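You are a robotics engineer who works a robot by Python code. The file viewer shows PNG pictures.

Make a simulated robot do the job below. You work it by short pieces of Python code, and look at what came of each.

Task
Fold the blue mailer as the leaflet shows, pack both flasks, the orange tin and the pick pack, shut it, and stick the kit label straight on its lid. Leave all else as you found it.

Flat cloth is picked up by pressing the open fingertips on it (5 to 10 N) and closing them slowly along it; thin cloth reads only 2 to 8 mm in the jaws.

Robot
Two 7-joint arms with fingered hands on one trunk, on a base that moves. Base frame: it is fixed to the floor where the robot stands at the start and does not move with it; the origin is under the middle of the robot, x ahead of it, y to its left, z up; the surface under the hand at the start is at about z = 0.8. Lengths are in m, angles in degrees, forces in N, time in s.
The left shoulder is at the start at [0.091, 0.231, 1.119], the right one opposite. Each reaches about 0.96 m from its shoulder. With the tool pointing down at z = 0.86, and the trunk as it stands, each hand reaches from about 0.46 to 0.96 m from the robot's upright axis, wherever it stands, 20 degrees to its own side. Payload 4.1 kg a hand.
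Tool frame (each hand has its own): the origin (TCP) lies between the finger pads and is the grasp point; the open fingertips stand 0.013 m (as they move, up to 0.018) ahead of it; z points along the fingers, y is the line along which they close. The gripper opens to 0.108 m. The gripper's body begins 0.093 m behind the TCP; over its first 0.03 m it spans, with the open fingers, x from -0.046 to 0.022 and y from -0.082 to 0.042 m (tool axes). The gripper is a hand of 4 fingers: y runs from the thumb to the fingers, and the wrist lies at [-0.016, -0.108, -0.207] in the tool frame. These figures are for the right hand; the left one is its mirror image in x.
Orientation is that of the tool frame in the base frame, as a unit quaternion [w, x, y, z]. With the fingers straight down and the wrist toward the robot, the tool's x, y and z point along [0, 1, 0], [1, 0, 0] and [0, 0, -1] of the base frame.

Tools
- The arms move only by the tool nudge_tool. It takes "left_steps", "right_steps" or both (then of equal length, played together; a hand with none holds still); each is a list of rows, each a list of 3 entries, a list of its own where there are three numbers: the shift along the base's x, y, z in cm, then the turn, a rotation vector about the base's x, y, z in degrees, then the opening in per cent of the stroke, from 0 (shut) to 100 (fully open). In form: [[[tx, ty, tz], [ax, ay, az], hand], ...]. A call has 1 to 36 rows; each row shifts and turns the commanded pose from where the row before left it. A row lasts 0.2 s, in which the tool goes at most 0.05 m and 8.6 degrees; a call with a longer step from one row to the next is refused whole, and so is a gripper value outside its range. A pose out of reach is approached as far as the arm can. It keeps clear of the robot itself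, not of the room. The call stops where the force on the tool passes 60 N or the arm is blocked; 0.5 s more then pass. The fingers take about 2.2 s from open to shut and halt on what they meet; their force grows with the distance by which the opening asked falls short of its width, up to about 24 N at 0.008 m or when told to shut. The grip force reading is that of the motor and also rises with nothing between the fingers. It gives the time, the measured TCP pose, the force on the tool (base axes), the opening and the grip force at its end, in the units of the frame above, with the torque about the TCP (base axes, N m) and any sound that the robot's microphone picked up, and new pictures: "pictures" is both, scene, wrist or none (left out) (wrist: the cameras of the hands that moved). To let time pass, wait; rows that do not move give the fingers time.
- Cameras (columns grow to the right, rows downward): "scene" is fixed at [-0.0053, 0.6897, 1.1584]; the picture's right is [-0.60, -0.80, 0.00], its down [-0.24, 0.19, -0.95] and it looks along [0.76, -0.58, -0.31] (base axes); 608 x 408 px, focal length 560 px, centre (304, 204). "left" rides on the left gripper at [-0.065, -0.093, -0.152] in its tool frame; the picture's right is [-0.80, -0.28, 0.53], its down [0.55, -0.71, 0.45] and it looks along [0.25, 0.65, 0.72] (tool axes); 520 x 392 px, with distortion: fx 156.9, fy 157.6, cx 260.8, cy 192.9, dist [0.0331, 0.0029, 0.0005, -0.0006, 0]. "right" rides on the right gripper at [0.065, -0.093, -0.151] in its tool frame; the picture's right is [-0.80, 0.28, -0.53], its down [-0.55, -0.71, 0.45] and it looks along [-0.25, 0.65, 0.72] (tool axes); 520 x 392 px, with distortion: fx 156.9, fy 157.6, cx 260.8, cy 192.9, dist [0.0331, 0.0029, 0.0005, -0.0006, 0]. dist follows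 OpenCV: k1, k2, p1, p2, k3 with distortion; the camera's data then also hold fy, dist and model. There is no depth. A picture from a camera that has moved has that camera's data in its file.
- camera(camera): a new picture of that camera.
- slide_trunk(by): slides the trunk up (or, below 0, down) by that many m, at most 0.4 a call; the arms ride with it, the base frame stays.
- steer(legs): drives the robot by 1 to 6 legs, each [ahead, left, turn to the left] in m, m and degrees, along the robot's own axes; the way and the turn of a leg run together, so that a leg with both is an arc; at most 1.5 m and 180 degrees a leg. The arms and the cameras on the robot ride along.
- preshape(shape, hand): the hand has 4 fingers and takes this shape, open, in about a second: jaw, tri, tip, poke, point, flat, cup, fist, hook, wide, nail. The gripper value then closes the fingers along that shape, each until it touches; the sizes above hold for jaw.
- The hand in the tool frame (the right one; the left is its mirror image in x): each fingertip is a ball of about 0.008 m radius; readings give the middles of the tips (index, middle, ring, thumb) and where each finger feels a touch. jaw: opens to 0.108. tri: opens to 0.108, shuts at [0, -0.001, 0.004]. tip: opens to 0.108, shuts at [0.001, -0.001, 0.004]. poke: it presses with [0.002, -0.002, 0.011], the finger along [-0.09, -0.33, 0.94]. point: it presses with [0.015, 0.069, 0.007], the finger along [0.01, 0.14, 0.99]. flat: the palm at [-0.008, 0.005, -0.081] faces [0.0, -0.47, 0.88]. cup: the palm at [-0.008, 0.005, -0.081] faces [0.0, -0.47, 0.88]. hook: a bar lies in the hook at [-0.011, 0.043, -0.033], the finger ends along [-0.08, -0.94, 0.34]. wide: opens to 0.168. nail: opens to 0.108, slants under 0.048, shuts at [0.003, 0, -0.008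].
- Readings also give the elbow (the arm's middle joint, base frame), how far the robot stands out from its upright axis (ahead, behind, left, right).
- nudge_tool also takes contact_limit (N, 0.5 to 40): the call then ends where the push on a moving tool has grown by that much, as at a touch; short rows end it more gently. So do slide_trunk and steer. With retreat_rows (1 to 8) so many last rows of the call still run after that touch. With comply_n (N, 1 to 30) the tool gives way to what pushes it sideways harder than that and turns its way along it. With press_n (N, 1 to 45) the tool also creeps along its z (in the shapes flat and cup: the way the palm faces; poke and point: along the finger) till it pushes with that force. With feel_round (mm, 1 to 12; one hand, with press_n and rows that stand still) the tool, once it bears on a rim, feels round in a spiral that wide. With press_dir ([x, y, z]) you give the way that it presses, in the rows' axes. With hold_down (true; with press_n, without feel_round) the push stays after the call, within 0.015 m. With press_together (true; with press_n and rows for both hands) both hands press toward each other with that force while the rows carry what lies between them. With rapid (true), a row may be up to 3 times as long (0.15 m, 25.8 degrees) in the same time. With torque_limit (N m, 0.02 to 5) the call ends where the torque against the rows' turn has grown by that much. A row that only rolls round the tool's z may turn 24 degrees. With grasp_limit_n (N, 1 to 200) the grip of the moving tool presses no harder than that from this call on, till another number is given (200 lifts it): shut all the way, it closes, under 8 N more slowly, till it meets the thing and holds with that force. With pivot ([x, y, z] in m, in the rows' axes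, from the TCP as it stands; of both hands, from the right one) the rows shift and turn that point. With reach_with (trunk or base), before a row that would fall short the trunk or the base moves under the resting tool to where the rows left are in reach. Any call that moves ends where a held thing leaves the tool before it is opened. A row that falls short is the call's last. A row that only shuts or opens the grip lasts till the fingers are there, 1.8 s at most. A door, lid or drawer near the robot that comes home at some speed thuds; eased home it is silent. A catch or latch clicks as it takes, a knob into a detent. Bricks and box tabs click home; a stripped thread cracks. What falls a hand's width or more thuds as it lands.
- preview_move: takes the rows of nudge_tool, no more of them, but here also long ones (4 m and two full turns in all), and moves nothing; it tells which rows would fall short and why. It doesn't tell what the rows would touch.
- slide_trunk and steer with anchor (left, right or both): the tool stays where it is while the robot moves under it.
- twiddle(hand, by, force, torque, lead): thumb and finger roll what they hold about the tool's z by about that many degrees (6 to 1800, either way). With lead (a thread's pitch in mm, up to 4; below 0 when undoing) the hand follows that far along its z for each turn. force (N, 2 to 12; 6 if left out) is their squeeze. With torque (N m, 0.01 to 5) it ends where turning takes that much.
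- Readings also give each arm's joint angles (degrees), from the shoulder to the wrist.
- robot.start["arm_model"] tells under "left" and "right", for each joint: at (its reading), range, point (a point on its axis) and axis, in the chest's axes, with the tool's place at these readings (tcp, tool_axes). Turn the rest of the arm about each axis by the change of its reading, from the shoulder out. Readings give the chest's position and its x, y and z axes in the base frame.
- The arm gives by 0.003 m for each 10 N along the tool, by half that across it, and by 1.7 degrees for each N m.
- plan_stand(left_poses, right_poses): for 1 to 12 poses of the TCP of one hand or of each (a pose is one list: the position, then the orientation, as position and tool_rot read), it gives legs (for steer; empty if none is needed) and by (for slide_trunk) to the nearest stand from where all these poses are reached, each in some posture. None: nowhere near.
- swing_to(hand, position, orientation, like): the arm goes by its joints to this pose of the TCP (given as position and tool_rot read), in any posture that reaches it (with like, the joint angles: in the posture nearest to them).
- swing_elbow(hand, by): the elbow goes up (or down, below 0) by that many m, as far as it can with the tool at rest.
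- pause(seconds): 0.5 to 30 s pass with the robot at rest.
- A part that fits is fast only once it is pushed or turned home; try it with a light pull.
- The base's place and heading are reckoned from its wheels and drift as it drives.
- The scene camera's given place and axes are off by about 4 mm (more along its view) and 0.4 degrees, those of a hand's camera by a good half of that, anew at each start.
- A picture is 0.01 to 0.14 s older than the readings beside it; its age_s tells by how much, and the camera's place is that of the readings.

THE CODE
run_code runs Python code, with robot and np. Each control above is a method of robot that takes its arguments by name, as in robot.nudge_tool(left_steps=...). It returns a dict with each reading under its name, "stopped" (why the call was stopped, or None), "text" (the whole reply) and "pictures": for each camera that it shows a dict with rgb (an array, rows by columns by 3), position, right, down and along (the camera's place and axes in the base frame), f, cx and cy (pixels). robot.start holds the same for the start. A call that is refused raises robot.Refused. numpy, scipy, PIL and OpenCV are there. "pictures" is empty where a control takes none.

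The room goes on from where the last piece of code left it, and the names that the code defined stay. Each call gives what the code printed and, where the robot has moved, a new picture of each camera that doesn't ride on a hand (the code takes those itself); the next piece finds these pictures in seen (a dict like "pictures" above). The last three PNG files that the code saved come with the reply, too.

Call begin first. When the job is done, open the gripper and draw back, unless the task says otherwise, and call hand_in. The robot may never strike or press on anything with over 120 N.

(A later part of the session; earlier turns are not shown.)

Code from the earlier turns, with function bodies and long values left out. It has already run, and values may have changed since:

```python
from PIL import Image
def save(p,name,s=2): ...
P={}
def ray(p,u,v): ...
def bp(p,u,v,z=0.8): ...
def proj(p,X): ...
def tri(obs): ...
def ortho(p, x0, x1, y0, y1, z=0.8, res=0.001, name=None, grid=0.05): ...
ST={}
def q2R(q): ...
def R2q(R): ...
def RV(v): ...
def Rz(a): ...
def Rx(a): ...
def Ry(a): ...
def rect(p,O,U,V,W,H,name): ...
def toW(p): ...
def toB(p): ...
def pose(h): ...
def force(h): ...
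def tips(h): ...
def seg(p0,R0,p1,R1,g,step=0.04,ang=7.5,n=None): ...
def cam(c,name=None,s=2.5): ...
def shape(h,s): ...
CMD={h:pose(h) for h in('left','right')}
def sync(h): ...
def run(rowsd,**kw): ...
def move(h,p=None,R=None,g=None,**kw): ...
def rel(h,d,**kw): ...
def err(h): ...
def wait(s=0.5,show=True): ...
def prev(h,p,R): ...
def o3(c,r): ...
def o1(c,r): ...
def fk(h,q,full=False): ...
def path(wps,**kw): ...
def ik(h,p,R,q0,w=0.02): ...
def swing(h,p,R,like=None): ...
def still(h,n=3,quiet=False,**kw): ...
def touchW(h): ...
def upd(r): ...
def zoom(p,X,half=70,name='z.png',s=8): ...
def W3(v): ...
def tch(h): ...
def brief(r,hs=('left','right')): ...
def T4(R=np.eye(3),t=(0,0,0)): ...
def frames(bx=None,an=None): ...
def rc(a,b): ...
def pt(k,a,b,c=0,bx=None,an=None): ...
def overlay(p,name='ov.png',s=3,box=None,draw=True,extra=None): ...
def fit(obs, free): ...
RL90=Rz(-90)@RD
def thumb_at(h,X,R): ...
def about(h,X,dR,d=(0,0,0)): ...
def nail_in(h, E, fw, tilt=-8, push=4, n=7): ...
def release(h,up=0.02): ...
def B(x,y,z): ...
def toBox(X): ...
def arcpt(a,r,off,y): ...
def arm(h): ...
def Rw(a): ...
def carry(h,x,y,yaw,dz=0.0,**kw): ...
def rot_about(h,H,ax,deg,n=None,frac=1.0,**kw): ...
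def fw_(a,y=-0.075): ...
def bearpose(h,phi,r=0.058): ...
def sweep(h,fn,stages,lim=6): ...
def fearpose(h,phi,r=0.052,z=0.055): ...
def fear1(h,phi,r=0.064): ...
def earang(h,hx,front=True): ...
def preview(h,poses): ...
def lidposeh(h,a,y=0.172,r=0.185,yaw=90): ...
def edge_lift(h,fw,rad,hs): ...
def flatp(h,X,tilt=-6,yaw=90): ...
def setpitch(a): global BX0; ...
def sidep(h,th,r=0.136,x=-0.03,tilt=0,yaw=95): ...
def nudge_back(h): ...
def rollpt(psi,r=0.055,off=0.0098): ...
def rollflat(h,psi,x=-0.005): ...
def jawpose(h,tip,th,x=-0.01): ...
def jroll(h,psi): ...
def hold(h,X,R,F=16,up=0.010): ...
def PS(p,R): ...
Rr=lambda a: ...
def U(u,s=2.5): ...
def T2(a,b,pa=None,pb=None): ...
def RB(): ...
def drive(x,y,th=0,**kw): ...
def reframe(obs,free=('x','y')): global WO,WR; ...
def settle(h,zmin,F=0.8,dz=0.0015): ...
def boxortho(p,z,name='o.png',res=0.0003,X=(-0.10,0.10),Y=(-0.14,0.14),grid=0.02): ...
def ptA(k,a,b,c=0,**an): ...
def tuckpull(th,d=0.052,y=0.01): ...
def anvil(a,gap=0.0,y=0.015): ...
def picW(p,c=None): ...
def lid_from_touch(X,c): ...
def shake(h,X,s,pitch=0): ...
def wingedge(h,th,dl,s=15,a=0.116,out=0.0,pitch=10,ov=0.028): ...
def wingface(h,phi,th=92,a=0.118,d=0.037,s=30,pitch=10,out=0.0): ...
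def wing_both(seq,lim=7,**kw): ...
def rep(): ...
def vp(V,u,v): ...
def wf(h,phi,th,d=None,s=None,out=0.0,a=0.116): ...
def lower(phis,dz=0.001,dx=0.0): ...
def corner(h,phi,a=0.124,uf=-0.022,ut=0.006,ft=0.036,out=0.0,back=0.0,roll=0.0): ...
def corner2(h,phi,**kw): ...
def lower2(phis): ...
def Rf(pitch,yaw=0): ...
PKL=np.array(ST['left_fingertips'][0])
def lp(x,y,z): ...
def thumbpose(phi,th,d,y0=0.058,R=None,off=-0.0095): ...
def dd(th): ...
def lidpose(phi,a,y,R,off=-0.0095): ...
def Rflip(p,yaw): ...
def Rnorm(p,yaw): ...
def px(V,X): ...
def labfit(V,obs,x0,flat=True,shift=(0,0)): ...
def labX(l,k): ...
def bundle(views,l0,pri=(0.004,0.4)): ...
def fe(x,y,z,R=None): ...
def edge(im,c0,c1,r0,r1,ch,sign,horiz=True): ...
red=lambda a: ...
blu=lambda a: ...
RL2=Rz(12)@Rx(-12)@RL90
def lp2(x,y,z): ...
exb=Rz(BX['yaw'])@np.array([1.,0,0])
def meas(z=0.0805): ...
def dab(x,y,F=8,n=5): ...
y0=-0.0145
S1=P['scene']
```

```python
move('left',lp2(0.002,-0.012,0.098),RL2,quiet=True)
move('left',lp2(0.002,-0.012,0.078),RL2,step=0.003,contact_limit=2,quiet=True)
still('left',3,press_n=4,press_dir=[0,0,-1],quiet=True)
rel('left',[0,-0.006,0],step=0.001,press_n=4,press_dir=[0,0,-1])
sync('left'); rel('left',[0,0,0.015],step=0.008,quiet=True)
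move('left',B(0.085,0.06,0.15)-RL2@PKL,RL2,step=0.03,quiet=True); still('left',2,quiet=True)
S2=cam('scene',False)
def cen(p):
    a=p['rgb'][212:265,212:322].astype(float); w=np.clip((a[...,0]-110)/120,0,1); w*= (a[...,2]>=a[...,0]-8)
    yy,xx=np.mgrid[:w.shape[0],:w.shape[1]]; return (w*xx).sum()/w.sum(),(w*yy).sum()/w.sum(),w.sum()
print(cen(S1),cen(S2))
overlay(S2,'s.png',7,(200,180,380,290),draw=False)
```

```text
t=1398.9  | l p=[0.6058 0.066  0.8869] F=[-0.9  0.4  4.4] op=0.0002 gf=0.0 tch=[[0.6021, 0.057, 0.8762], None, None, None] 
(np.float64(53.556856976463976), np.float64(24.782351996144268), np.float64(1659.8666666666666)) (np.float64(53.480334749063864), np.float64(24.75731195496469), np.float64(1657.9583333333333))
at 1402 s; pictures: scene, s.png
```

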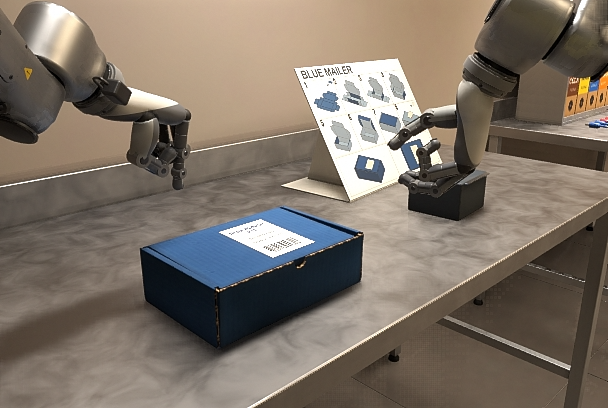

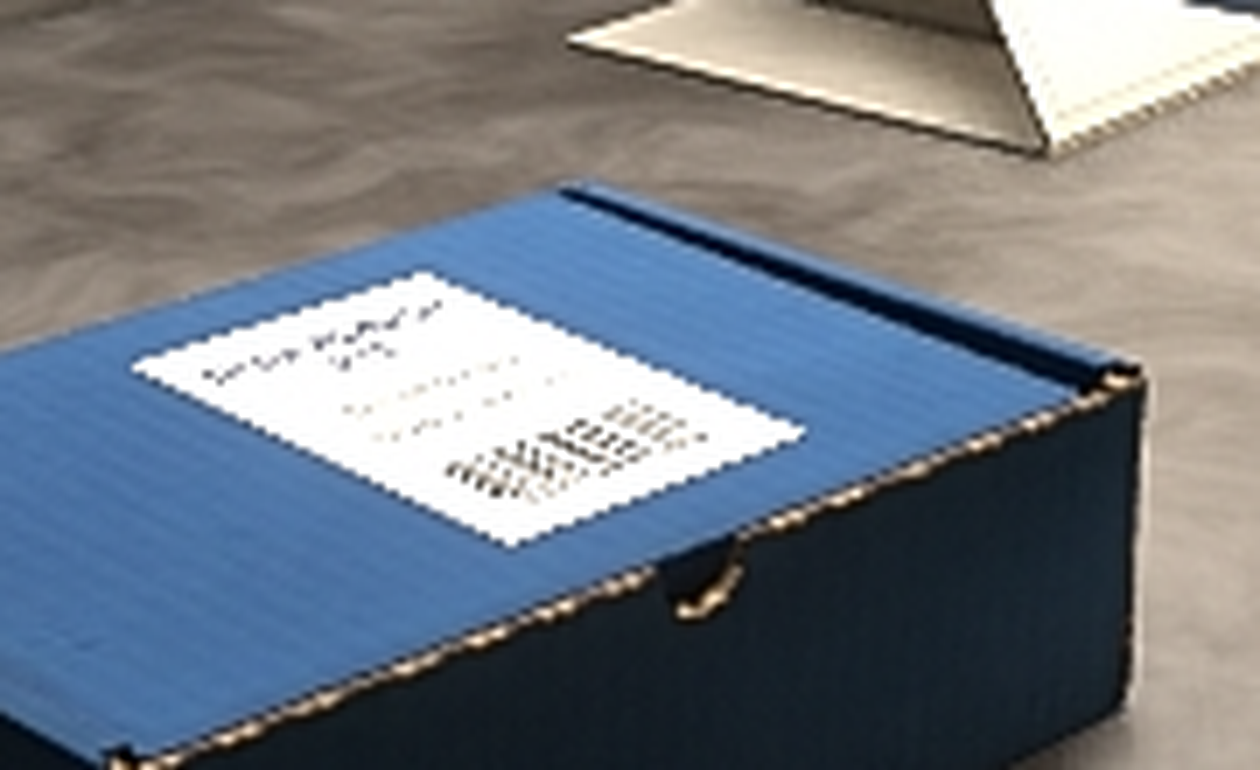

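```python
path({'left':[(CMD['left'][0]+[0,0.02,0.06],None,None),(np.array([0.58,0.30,1.08]),Rz(35)@Rx(-5)@RL90,None)],
      'right':[(CMD['right'][0]+[0,-0.03,0.06],None,None),(np.array([0.46,-0.25,1.08]),Rflip(20,15),None)]})
shape('left','jaw'); shape('right','jaw')
still('left',3,grasp_limit_n=200,quiet=True); still('right',3,grasp_limit_n=200,quiet=True)
wait(20)
S3=cam('scene',False); s0=robot.start['pictures']['scene']['rgb']
Image.fromarray(np.vstack([s0,S3['rgb']])).resize((608*2,816*2),Image.LANCZOS).save('cmp.png')
print(cen(S3),ST['left_opening'],ST['right_opening'])
cam('left',s=2); cam('right',s=2);
```

```text
t=1402.8  | l p=[0.6852 0.1629 1.0112] F=[ 0.4 -0.9  1.2] op=0.0002 gf=0.1 | r p=[ 0.492  -0.1272  1.0312] F=[ 0.4 -0.1  0.6] op=0.0314 gf=0.1 ['right hand out of reach, approached as far as the arm can: row 2 (row 2: joint 3, 4 at its end (1 is at the shoulder); short by 0.006 m and 0.0 degrees)']
t=1403.7  | l p=[0.6854 0.1624 1.0108] F=[-0.2 -0.4  0.9] op=0.1019 gf=0.0 
[[-0.0079  0.057   0.0051]
 [ 0.0092  0.0535  0.0049]
 [ 0.0279  0.0541  0.002 ]
 [ 0.0073 -0.0582  0.0033]]
t=1404.6  | r p=[ 0.493  -0.1271  1.031 ] F=[-0.1  0.9  0. ] op=0.1054 gf=0.1 
[[ 0.0086  0.0599  0.004 ]
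 [-0.0102  0.0597  0.0057]
 [-0.0284  0.054   0.001 ]
 [-0.007  -0.0611  0.0019]]
t=1426.0  | l p=[0.6853 0.1626 1.0109] F=[0.1 0.1 0. ] op=0.1044 gf=0.1 | r p=[ 0.493  -0.1271  1.0311] F=[-0.1  0.  -0. ] op=0.1052 gf=0.0 
(np.float64(53.5886927564536), np.float64(24.79264878940384), np.float64(1664.125)) 0.1044 0.1052
at 1426 s; pictures: scene, cmp.png, left.png, right.png
```

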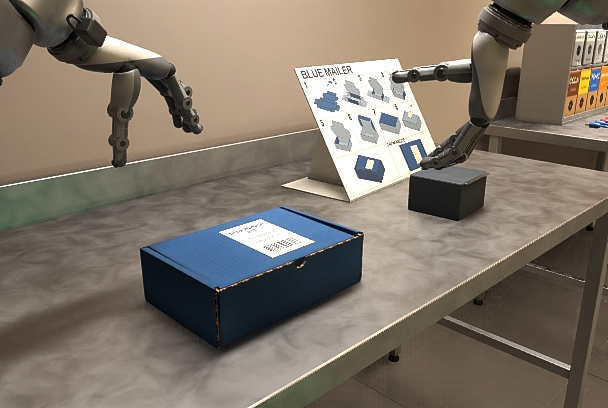

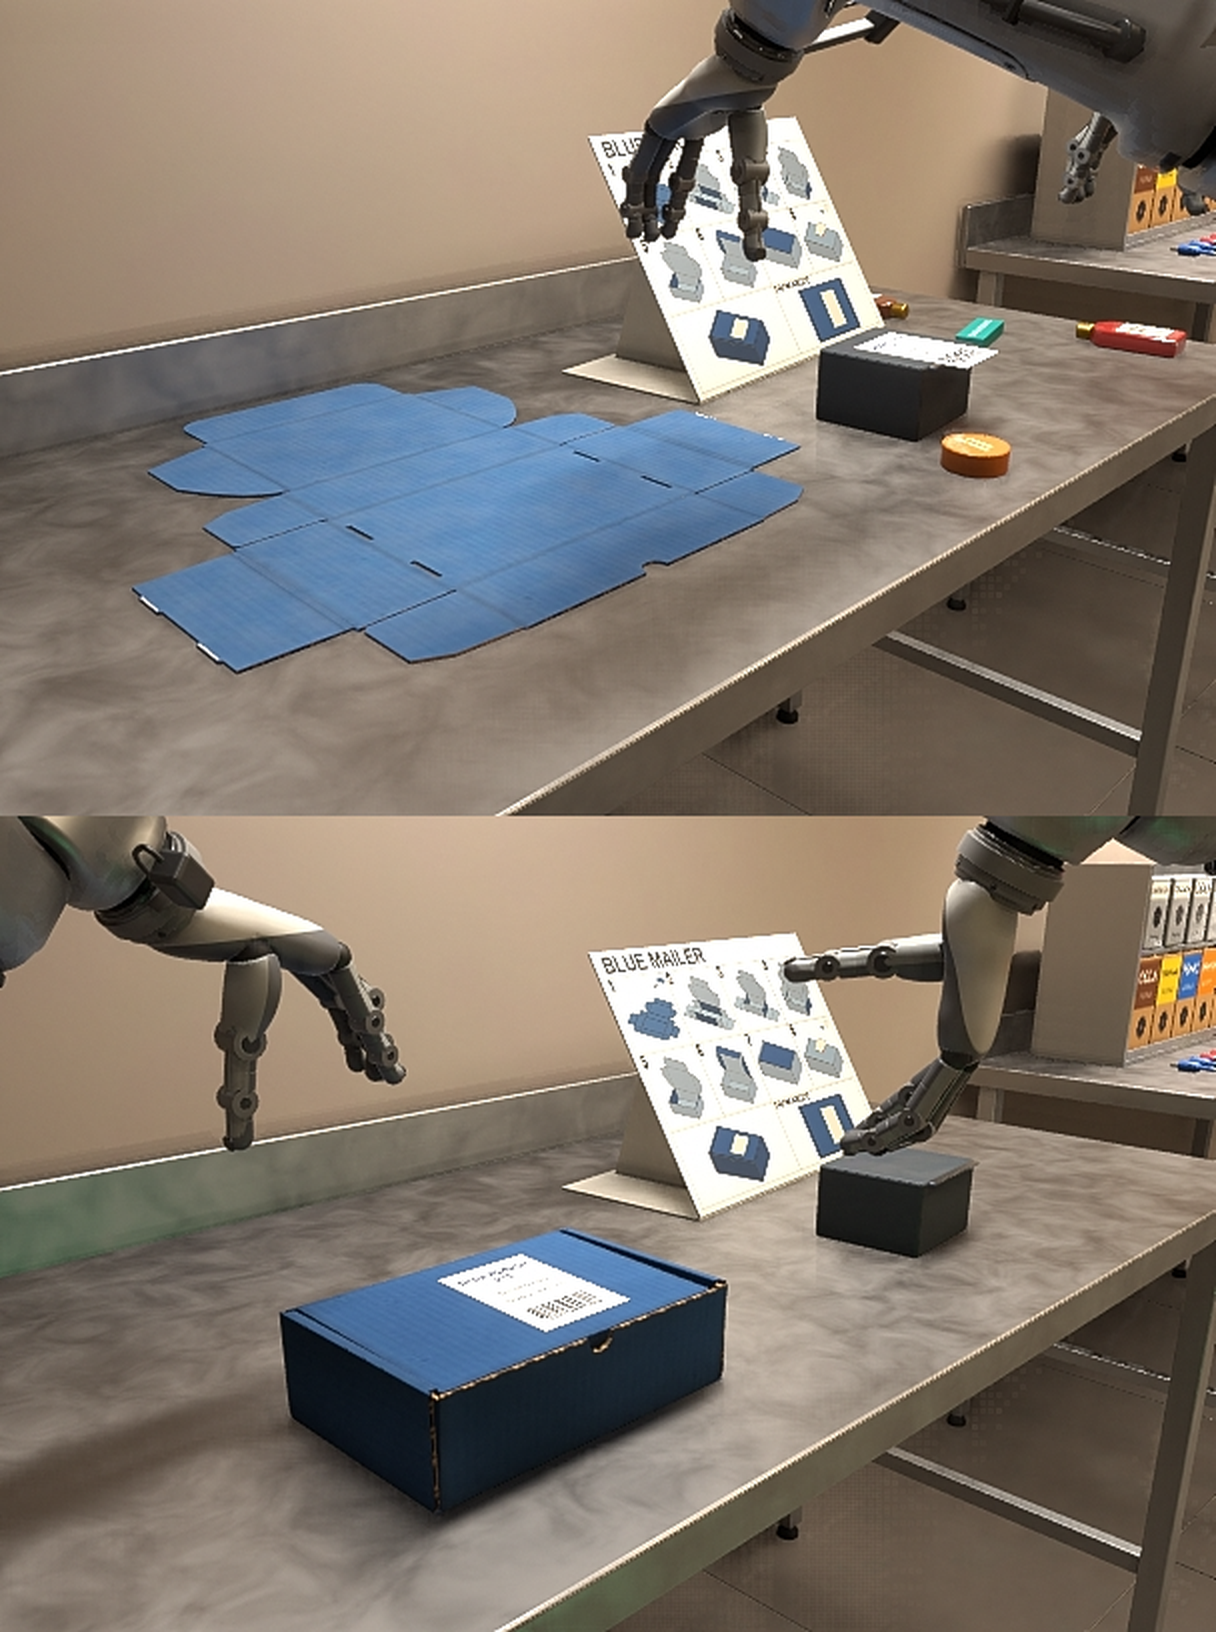

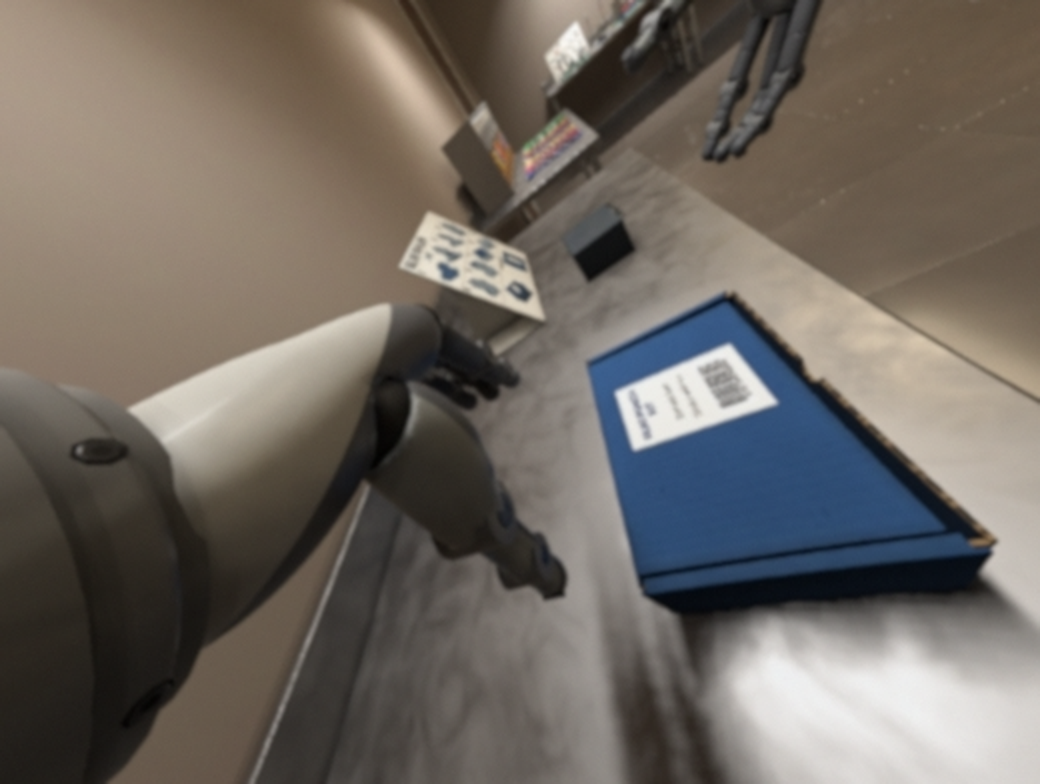

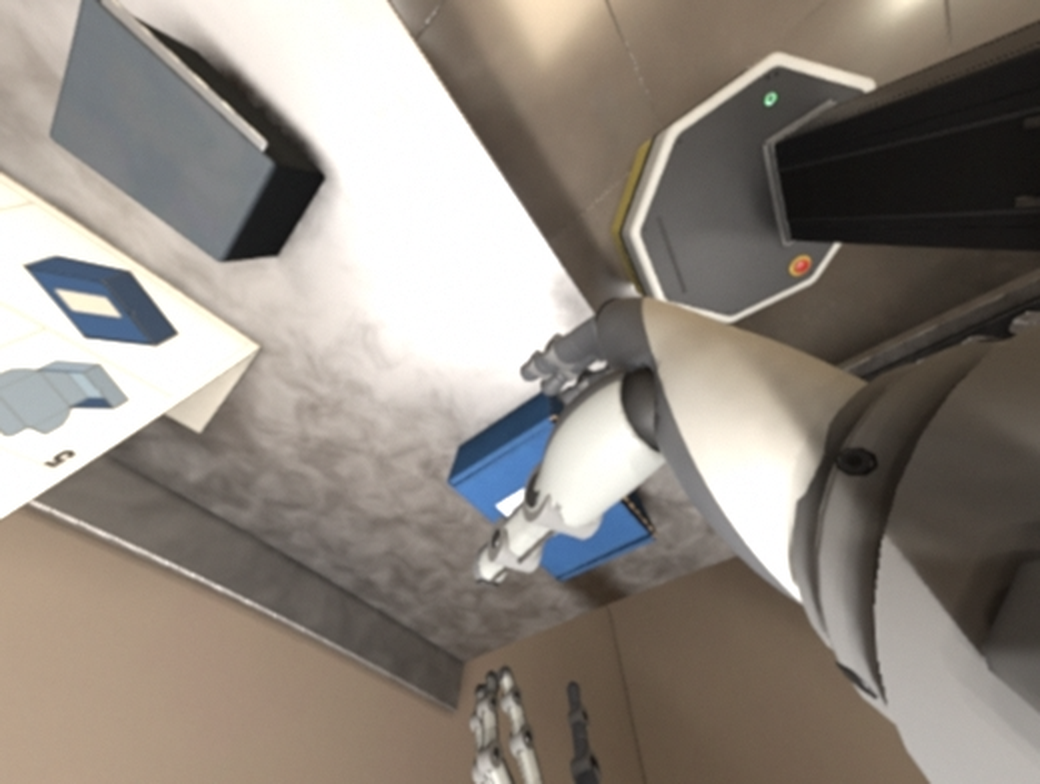

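```python
sync('left'); sync('right')
move('left',[0.60,0.29,1.08],Rz(35)@Rx(-8)@RL90)
move('right',[0.53,-0.28,1.05],Rflip(12,12))
r=upd(robot.slide_trunk(by=0.06)); sync('left'); sync('right'); brief(r)
wait(5)
S4=cam('scene',False); print(cen(S4)); overlay(S4,'s.png',4,(110,180,400,370),draw=False)
```

```text
t=1428.2  | l p=[0.601  0.2908 1.0802] F=[-0.4 -0.3  0.8] op=0.1043 gf=0.0 
t=1430.1  | r p=[ 0.5297 -0.2811  1.0505] F=[-0.2  0.7  0.3] op=0.1052 gf=0.0 
t=1431.4  | l p=[0.6004 0.2908 1.1391] F=[-0.6 -0.1 -1. ] op=0.1043 gf=0.1 | r p=[ 0.5293 -0.2804  1.1084] F=[-0.1 -1.   0.4] op=0.1052 gf=0.0 
t=1436.4  | l p=[0.5985 0.2915 1.1404] F=[ 0.1 -0.   0. ] op=0.1043 gf=0.0 | r p=[ 0.5297 -0.2806  1.1093] F=[ 0.  -0.1  0. ] op=0.1052 gf=0.1 
(np.float64(53.56862421725464), np.float64(24.82007726252768), np.float64(1667.475))
at 1436 s; pictures: scene, s.png
```

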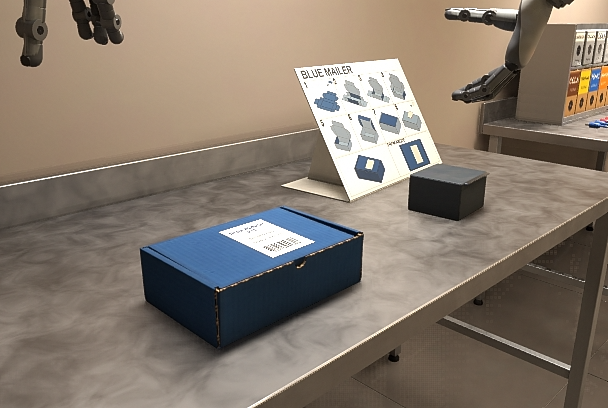

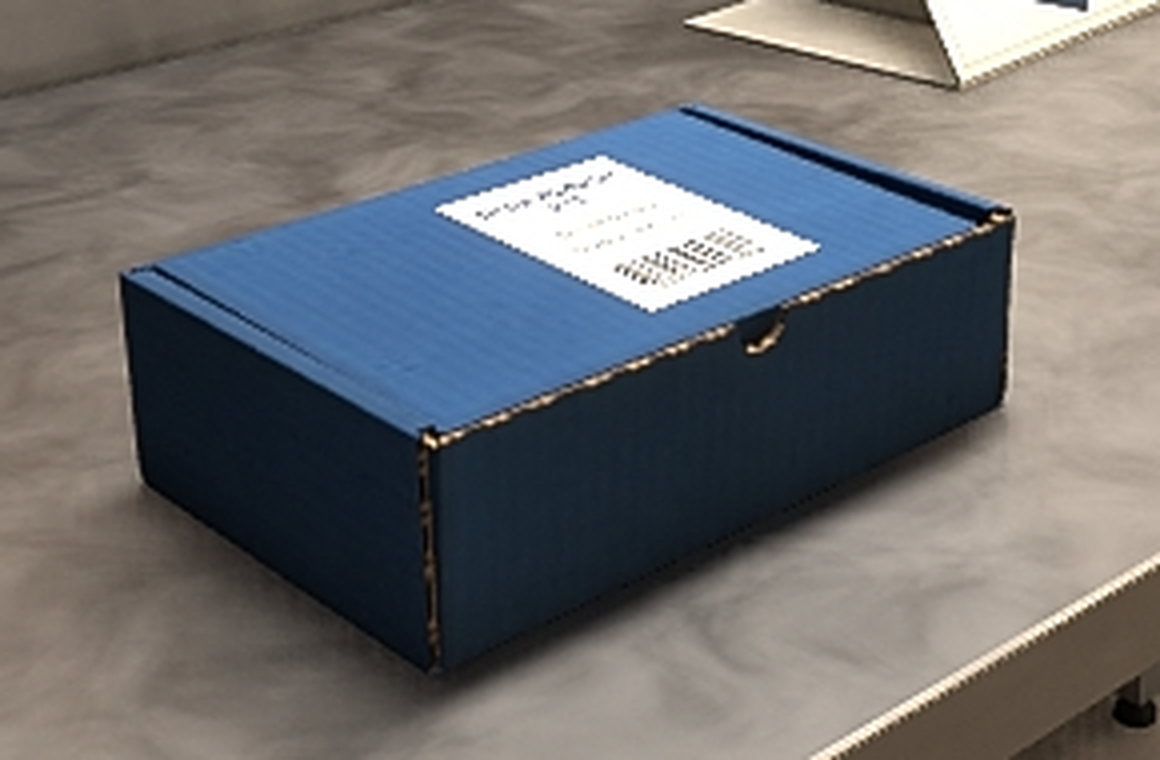

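Request:
hand_in()

```text
Handed in.
```

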